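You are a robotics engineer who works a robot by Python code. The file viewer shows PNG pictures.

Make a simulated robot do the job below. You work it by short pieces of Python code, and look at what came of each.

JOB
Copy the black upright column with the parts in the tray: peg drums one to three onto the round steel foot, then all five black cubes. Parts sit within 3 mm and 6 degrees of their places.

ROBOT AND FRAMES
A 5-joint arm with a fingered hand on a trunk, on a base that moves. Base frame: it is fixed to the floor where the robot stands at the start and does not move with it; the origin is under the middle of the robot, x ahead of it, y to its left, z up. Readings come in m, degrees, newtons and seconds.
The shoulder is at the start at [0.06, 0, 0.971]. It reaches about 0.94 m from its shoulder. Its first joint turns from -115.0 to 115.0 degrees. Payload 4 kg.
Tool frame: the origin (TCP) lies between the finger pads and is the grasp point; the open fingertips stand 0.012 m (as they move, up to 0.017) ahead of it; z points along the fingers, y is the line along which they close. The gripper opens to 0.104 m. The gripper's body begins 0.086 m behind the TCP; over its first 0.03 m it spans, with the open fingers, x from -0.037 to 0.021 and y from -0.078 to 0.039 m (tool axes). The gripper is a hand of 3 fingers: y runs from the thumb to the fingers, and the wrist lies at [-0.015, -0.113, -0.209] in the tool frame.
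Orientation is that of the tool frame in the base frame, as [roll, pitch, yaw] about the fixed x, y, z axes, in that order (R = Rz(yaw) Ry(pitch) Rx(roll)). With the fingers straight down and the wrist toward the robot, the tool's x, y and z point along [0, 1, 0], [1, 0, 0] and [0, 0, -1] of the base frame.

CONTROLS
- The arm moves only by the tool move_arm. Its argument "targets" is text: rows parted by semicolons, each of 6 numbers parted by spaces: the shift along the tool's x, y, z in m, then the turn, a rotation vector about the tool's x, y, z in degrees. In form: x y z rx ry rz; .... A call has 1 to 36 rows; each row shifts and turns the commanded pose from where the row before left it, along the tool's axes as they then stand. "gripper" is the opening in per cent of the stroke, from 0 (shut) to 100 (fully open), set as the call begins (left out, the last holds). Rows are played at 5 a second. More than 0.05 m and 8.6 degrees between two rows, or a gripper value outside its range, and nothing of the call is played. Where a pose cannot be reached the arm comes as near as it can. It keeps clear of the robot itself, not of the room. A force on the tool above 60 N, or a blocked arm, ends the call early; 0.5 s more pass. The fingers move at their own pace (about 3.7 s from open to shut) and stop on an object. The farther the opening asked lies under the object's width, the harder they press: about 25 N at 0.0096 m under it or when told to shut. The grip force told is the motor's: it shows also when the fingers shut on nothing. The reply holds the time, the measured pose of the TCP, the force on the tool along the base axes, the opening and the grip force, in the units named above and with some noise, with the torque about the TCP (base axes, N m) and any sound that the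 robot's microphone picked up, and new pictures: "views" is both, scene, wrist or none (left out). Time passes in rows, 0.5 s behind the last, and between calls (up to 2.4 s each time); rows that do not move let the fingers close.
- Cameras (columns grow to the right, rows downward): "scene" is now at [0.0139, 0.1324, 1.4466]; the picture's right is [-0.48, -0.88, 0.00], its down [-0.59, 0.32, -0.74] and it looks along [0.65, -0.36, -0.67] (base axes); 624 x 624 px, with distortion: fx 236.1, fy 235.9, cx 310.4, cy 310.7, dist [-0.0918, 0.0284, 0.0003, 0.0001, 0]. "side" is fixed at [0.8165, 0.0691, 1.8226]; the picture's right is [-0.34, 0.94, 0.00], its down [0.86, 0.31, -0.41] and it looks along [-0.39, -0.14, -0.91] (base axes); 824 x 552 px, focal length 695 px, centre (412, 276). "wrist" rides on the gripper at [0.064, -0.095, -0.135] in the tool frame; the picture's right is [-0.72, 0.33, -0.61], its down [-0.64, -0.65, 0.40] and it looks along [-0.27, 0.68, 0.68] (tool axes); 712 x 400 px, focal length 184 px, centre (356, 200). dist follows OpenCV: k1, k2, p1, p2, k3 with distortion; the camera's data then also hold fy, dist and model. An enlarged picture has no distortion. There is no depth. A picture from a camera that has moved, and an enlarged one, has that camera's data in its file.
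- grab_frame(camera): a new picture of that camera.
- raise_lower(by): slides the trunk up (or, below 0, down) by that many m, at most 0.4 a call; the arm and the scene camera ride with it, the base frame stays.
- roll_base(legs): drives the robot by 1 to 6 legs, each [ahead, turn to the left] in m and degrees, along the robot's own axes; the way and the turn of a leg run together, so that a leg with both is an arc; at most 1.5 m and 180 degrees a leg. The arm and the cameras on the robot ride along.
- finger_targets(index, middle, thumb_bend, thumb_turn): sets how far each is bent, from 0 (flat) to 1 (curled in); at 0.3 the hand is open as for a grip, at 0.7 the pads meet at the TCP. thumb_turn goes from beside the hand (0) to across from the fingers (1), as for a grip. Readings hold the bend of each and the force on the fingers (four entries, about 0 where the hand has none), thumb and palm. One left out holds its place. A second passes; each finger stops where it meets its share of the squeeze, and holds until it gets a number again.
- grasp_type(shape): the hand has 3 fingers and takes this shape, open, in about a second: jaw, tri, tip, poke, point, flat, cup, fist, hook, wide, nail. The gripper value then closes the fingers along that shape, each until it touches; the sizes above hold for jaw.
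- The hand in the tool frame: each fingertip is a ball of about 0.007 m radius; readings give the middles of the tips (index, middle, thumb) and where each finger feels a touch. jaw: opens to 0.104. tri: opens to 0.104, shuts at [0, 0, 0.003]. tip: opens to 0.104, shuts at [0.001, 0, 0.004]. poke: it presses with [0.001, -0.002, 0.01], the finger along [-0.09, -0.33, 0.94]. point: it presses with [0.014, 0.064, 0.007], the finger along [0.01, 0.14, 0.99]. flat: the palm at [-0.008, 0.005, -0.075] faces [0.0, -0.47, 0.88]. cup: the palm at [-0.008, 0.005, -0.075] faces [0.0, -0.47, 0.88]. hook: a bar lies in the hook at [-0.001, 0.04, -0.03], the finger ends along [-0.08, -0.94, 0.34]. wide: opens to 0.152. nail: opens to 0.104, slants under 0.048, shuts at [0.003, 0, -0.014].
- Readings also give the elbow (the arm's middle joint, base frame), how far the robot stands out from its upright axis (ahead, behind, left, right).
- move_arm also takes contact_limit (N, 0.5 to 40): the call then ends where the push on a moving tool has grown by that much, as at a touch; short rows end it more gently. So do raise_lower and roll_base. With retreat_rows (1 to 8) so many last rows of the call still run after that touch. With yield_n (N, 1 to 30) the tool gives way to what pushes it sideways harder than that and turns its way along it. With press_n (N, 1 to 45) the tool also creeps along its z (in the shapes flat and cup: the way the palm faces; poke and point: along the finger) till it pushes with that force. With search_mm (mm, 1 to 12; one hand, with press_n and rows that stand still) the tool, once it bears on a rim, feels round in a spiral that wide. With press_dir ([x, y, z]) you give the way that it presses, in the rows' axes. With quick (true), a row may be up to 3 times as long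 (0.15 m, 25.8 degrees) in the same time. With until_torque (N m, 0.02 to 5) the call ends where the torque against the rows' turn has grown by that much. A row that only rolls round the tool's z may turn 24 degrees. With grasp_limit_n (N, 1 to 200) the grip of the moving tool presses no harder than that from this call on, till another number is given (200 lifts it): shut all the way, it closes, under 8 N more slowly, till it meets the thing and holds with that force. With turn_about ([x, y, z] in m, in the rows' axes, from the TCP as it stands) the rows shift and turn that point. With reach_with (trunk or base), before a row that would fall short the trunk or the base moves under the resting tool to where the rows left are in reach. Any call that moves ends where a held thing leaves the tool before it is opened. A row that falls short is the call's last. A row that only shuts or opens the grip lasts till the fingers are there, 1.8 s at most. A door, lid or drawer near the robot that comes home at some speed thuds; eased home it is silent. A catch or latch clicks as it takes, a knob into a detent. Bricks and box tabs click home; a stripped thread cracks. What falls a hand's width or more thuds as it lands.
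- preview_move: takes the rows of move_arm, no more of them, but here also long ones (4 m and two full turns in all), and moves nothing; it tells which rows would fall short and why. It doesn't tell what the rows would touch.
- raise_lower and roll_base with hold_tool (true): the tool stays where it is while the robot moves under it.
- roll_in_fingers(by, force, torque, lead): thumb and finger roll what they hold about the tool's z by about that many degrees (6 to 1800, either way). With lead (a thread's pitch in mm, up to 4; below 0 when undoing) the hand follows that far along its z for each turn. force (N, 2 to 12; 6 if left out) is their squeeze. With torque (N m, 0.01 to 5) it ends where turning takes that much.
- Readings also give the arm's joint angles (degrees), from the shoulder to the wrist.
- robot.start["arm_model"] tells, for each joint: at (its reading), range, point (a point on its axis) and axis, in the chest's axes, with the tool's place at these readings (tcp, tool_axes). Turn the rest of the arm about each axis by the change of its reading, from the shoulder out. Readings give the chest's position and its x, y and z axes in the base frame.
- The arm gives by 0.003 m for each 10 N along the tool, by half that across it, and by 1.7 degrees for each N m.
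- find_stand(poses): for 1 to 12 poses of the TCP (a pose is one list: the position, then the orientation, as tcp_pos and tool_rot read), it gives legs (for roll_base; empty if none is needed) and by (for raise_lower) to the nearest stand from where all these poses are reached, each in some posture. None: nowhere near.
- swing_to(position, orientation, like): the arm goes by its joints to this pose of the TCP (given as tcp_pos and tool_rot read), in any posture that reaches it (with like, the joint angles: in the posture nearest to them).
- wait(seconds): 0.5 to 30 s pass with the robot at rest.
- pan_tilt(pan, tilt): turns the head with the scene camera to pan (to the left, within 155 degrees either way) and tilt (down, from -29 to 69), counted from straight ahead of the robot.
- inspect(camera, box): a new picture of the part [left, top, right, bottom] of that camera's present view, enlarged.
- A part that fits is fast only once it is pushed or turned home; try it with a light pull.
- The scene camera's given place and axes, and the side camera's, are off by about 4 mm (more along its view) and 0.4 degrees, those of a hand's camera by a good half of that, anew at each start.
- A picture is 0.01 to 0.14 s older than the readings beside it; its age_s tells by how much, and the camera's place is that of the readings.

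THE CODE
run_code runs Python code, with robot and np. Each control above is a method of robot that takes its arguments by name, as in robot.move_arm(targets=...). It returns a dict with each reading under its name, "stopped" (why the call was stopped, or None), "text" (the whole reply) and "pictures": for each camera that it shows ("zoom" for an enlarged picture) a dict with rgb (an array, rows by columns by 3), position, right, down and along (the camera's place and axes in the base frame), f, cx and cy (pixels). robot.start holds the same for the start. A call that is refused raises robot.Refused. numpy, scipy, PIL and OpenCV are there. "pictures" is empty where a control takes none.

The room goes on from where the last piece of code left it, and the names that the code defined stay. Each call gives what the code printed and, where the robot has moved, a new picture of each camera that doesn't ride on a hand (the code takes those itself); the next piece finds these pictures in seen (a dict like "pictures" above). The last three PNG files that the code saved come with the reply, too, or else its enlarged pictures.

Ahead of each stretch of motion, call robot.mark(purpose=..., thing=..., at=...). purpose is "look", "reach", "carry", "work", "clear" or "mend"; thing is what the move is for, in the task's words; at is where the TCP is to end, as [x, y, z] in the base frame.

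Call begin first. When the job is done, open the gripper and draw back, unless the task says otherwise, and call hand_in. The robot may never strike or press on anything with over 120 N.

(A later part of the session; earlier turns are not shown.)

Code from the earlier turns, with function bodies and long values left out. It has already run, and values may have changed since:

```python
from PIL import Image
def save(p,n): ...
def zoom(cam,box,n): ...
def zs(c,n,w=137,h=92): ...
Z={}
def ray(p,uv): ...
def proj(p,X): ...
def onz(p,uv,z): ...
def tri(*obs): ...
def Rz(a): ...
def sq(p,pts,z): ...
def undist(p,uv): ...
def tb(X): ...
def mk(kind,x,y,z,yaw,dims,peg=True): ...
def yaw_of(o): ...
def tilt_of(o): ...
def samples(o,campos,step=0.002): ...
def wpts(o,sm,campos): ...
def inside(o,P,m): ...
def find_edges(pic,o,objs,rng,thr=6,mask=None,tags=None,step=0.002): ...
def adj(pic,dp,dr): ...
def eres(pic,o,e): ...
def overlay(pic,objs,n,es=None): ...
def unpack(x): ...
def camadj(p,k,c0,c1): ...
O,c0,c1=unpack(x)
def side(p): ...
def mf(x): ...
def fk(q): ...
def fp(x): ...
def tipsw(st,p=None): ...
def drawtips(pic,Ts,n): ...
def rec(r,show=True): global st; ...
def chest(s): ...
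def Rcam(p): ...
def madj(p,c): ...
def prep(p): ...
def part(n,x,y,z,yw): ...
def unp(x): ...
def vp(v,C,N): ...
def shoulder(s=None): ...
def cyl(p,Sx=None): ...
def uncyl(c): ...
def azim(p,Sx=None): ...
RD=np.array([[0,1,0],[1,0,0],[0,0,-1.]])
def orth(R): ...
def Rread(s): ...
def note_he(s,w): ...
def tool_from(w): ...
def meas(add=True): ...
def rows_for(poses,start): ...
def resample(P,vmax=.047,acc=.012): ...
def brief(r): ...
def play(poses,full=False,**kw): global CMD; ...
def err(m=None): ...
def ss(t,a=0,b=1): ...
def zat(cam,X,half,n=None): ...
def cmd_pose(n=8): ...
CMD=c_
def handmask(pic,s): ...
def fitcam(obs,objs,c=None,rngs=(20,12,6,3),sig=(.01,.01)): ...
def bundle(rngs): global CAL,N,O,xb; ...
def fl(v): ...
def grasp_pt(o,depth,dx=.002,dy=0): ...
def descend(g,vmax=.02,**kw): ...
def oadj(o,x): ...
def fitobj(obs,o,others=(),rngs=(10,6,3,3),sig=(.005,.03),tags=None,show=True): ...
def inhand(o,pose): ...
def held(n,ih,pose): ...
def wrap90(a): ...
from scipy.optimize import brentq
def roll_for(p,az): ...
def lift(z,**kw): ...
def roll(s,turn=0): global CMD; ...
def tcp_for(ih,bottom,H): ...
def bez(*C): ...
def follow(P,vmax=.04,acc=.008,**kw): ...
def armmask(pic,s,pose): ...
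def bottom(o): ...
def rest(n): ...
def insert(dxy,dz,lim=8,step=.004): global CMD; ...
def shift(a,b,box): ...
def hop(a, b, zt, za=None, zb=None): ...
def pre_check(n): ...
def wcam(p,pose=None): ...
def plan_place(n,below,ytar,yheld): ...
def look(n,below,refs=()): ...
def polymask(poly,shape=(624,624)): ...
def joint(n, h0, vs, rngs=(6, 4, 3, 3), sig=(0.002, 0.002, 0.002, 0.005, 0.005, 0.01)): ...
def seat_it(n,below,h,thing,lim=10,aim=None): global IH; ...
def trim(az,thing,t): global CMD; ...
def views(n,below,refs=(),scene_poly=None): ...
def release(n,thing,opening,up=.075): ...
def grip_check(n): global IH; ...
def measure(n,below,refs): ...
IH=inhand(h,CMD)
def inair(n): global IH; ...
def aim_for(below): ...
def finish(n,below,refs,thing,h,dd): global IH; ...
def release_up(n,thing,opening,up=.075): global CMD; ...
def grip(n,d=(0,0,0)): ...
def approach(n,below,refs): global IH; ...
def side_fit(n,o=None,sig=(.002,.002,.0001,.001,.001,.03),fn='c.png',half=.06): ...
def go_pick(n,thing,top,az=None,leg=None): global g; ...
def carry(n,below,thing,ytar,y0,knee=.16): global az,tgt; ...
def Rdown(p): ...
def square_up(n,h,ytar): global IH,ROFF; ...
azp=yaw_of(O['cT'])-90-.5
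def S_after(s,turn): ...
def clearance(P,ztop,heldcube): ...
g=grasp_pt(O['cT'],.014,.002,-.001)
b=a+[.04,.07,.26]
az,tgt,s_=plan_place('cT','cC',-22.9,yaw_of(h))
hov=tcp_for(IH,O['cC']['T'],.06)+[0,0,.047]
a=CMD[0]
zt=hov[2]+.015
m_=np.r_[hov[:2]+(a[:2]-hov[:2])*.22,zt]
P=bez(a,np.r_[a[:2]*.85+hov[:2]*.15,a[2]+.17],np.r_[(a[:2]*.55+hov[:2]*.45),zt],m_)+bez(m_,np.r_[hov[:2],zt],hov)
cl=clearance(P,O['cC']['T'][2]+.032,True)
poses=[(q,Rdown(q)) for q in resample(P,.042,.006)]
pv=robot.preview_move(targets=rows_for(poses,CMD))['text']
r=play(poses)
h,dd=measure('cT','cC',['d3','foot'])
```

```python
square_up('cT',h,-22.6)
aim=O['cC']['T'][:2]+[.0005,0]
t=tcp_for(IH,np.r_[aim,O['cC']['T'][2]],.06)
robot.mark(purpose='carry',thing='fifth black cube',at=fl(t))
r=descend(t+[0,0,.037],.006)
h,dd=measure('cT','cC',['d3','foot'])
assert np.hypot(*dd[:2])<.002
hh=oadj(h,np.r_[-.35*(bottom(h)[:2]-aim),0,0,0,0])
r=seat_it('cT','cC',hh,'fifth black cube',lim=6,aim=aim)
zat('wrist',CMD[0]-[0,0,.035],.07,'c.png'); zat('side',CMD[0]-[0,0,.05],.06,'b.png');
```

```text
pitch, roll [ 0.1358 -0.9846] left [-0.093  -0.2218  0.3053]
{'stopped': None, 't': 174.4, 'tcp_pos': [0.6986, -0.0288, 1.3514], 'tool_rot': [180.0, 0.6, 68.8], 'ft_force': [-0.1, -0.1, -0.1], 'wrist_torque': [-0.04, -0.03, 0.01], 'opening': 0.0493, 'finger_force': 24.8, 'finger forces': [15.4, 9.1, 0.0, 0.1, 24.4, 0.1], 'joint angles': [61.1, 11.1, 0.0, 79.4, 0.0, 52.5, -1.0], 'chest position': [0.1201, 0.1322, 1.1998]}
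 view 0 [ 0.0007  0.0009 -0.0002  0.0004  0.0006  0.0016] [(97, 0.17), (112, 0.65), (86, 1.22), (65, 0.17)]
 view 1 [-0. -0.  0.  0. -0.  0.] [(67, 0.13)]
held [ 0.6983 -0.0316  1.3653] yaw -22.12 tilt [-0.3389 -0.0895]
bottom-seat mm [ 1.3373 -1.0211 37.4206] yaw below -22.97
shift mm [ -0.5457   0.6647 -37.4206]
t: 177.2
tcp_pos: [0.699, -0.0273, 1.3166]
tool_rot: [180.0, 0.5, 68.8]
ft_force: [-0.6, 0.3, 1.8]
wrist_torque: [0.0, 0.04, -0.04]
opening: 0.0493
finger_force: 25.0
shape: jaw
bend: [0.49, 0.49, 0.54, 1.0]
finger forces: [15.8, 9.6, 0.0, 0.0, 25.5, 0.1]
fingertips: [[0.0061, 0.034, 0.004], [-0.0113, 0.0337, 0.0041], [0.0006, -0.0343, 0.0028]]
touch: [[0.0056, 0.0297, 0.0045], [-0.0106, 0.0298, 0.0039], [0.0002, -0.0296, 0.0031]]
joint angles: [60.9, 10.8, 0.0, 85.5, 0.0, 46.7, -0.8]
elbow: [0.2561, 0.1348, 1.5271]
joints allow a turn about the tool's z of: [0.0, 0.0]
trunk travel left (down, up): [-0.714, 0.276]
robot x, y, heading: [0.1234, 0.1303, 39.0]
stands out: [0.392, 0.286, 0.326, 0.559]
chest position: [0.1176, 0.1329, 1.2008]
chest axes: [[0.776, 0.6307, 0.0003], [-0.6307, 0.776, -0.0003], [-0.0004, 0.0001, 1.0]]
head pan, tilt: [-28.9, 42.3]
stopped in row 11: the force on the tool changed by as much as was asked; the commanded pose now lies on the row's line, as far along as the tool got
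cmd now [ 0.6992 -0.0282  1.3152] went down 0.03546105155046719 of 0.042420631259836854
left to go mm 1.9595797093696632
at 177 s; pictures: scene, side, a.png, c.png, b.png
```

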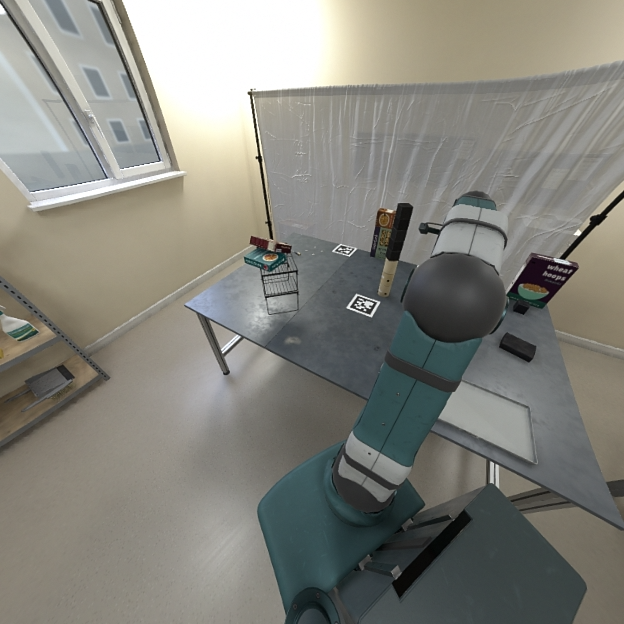

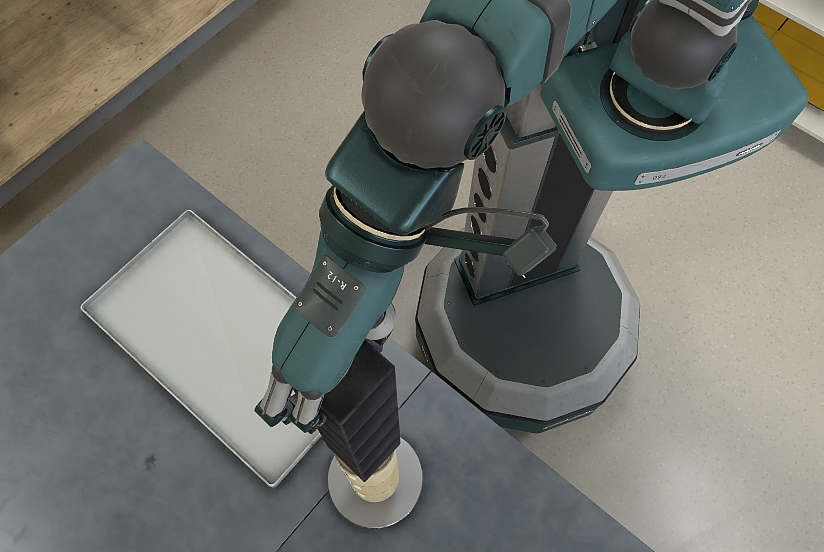

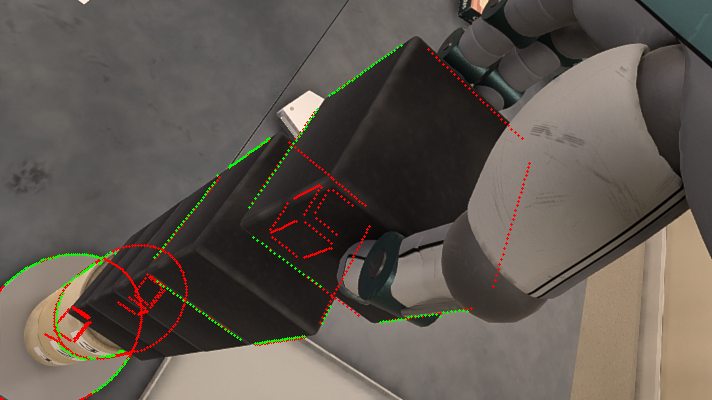

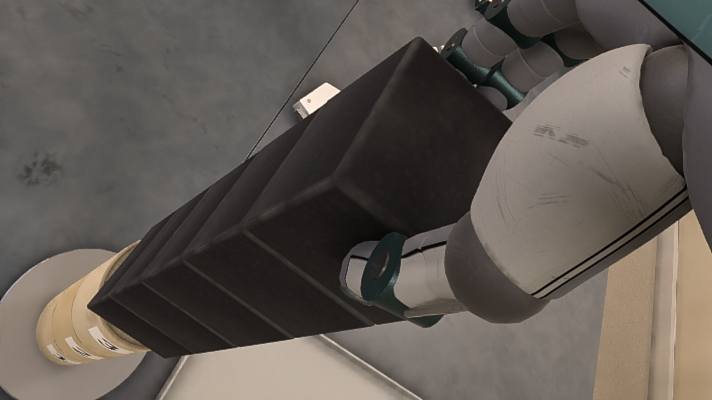

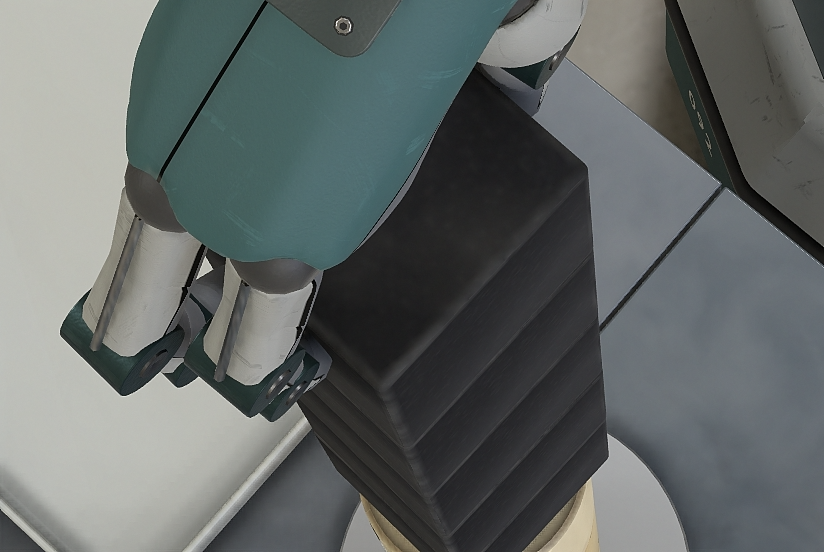

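```python
O['cT']=part('cT',*O['cC']['T'][:2],O['foot']['T'][2]+.555,-22.3)
a=CMD[0]; c=cyl(a); b=uncyl([c[0]-np.radians(35),.55,a[2]+.075])
robot.mark(purpose='clear',thing='fifth black cube',at=fl(b))
r=play([CMD],gripper=100); assert r['stopped'] is None and r['finger_force']<2 and r['opening']>.08
P=[a]+bez(a+[0,0,.04],a+[0,0,.085],np.r_[a[:2]*.8+b[:2]*.2,a[2]+.08],b)
r=follow(P,.04,.006)
O['cT']=side_fit('cT',fn='a.png'); print('top - foot mm',(O['cT']['T']-O['foot']['T'])*1000)
q=side_fit('cT',sig=(.002,.002,.003,.001,.001,.03),fn=None); print('free height mm',(q['T']-O['foot']['T'])*1000)
order=['d1','d2','d3','cA','cB','cD','cC','cT']
for n in order: print(n,((O[n]['T']-O['foot']['T'])*1000).round(1),round(yaw_of(O[n])-yaw_of(O['foot']),1))
SC2=zat('scene',O['d3']['T']+[0,0,.06],.26,'b.png')
zf=zs((375,479),'c.png',160,108); print('foot shift px',shift(Z['foot'],zf,(480,380,680,545)))
```

```text
{'stopped': None, 't': 178.4, 'tcp_pos': [0.6994, -0.0277, 1.3154], 'tool_rot': [180.0, 0.5, 68.8], 'ft_force': [-0.1, -0.1, 0.3], 'wrist_torque': [-0.03, 0.02, 0.01], 'opening': 0.0973, 'finger_force': 0.0, 'finger forces': [0.0, 0.0, 0.0, 0.0, 0.0, 0.0], 'joint angles': [60.9, 10.8, 0.0, 85.7, 0.0, 46.5, -0.8], 'chest position': [0.1181, 0.1328, 1.2009]}
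{'stopped': None, 't': 182.3, 'tcp_pos': [0.478, -0.2811, 1.3906], 'tool_rot': [-179.8, 0.5, 33.9], 'ft_force': [0.4, -0.6, 0.4], 'wrist_torque': [-0.03, -0.01, 0.01], 'opening': 0.0972, 'finger_force': 0.2, 'finger forces': [0.0, 0.1, 0.0, 0.1, 0.0, 0.0], 'joint angles': [96.0, 8.4, 0.0, 76.4, 0.0, 58.3, -0.8], 'chest position': [0.118, 0.1328, 1.2009]}
fit [ 0.6978 -0.0304  1.3279] yaw -21.83 tilt [-0.0094 -0.0102] n [108] res [0.29]
top - foot mm [ -1.0154  -0.3749 555.0566]
fit [ 0.6983 -0.03    1.3295] yaw -22.04 tilt [ 0.008  -0.0307] n [108] res [0.1]
free height mm [ -0.5174   0.0091 556.714 ]
d1 [-0.1 -0.  84.8] 0.6
d2 [  0.1  -0.5 170. ] 0.3
d3 [ -0.5   0.1 255.5] -0.8
cA [ -0.3  -0.6 315. ] -0.2
cB [ -1.   -0.4 375.3] -0.3
cD [ -1.4  -0.3 435. ] -1.0
cC [ -1.4  -0.5 495.1] -0.6
cT [ -1.   -0.4 555.1] 0.5
foot shift px [ 0.1307 -0.1124]
at 187 s; pictures: scene, side, a.png, b.png, c.png
```

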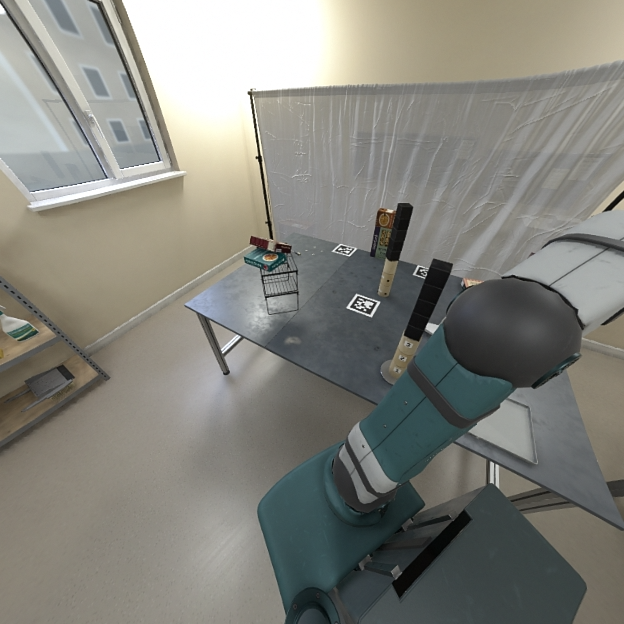

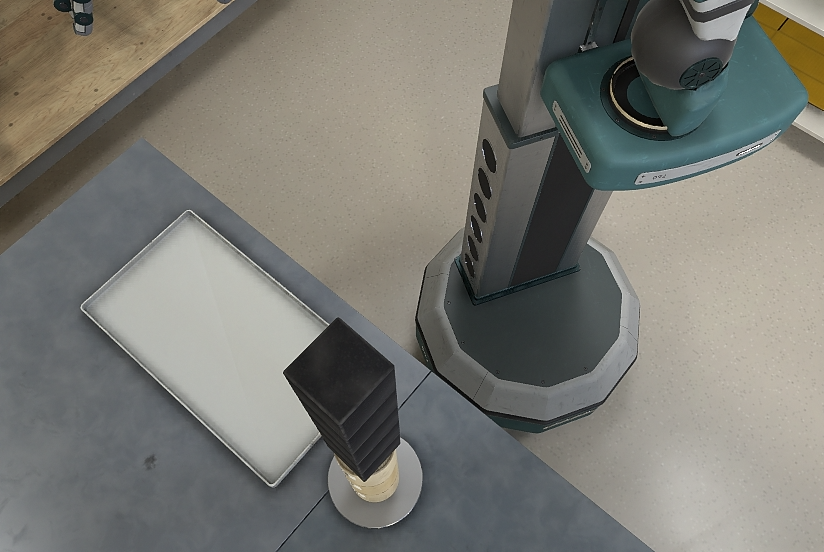

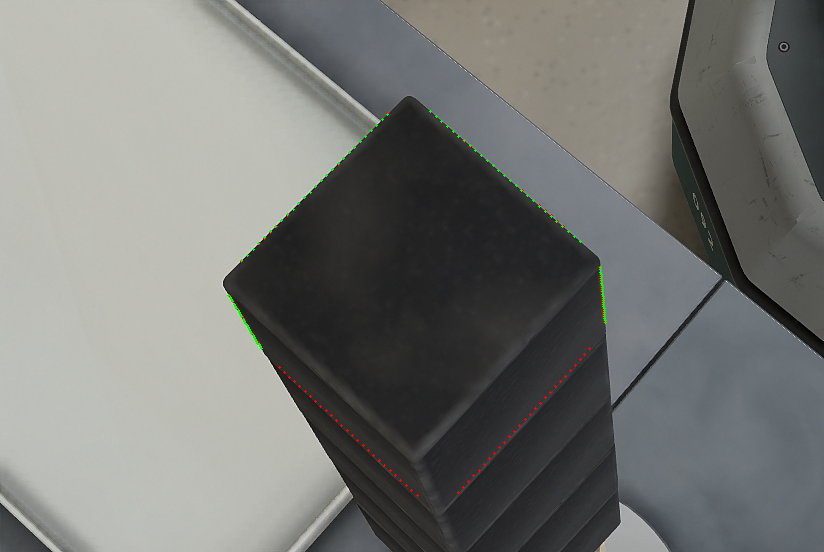

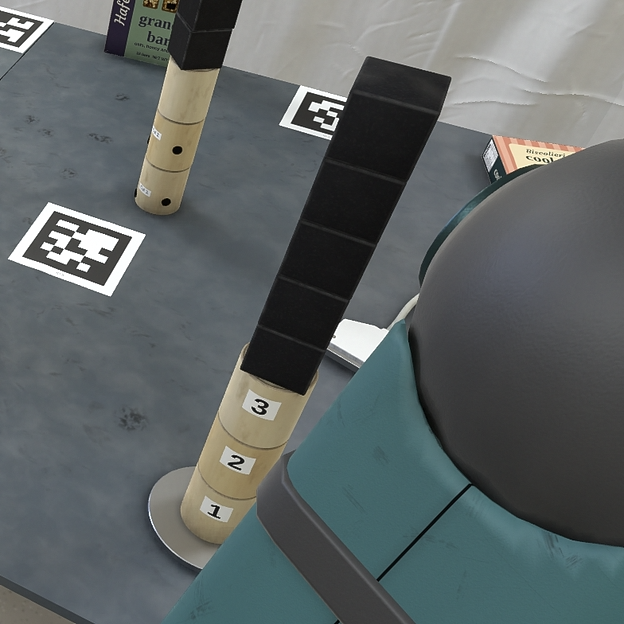

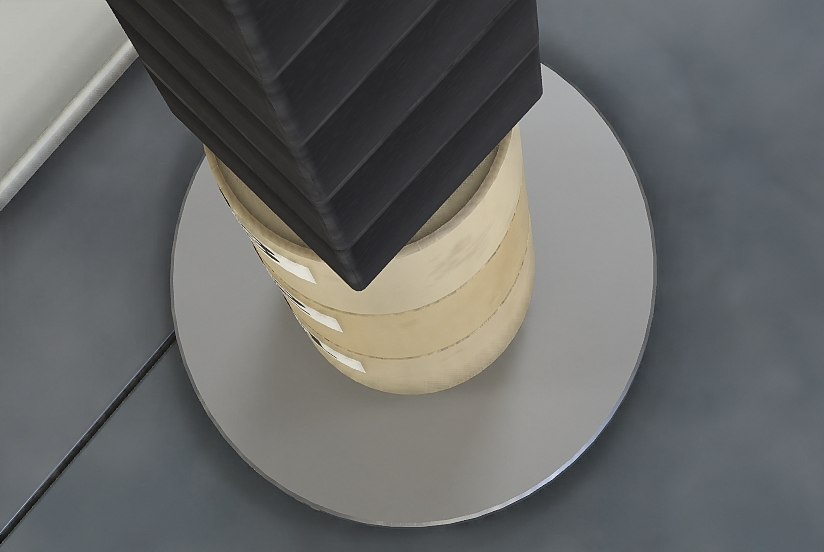

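```python
for X,hf,f_ in((O['cD']['T']+[0,0,.03],.09,'a.png'),(O['d3']['T']+[0,0,.03],.1,'b.png'),(O['d1']['T'],.1,'c.png')):
    z=zat('scene',X,hf); Image.fromarray((255*(z['rgb']/255.)**.65).astype(np.uint8)).save(f_)
```

```text
at 191 s; pictures: a.png, b.png, c.png
```

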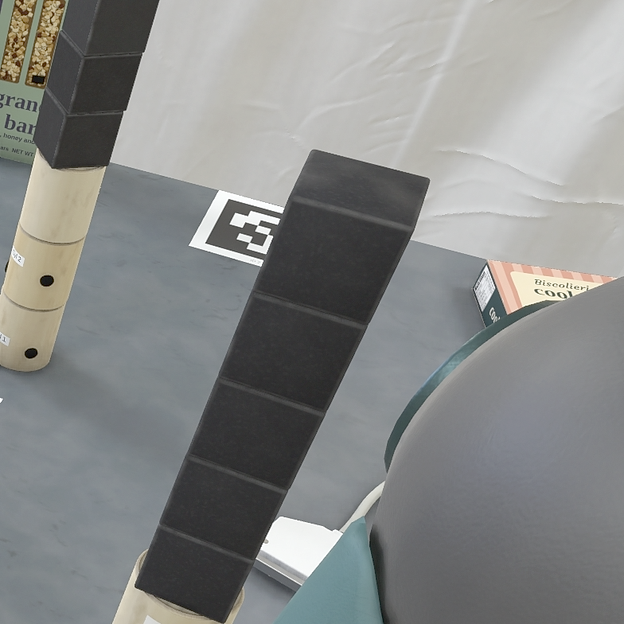

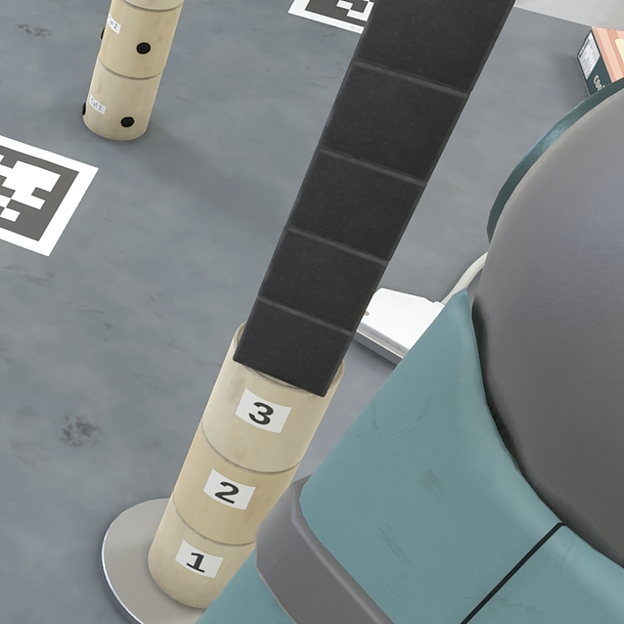

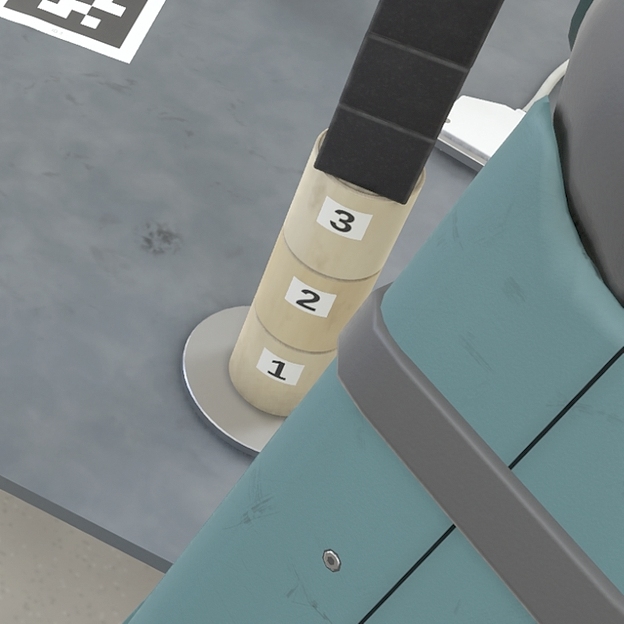

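Request:
hand_in()

```text
Handed in.
```

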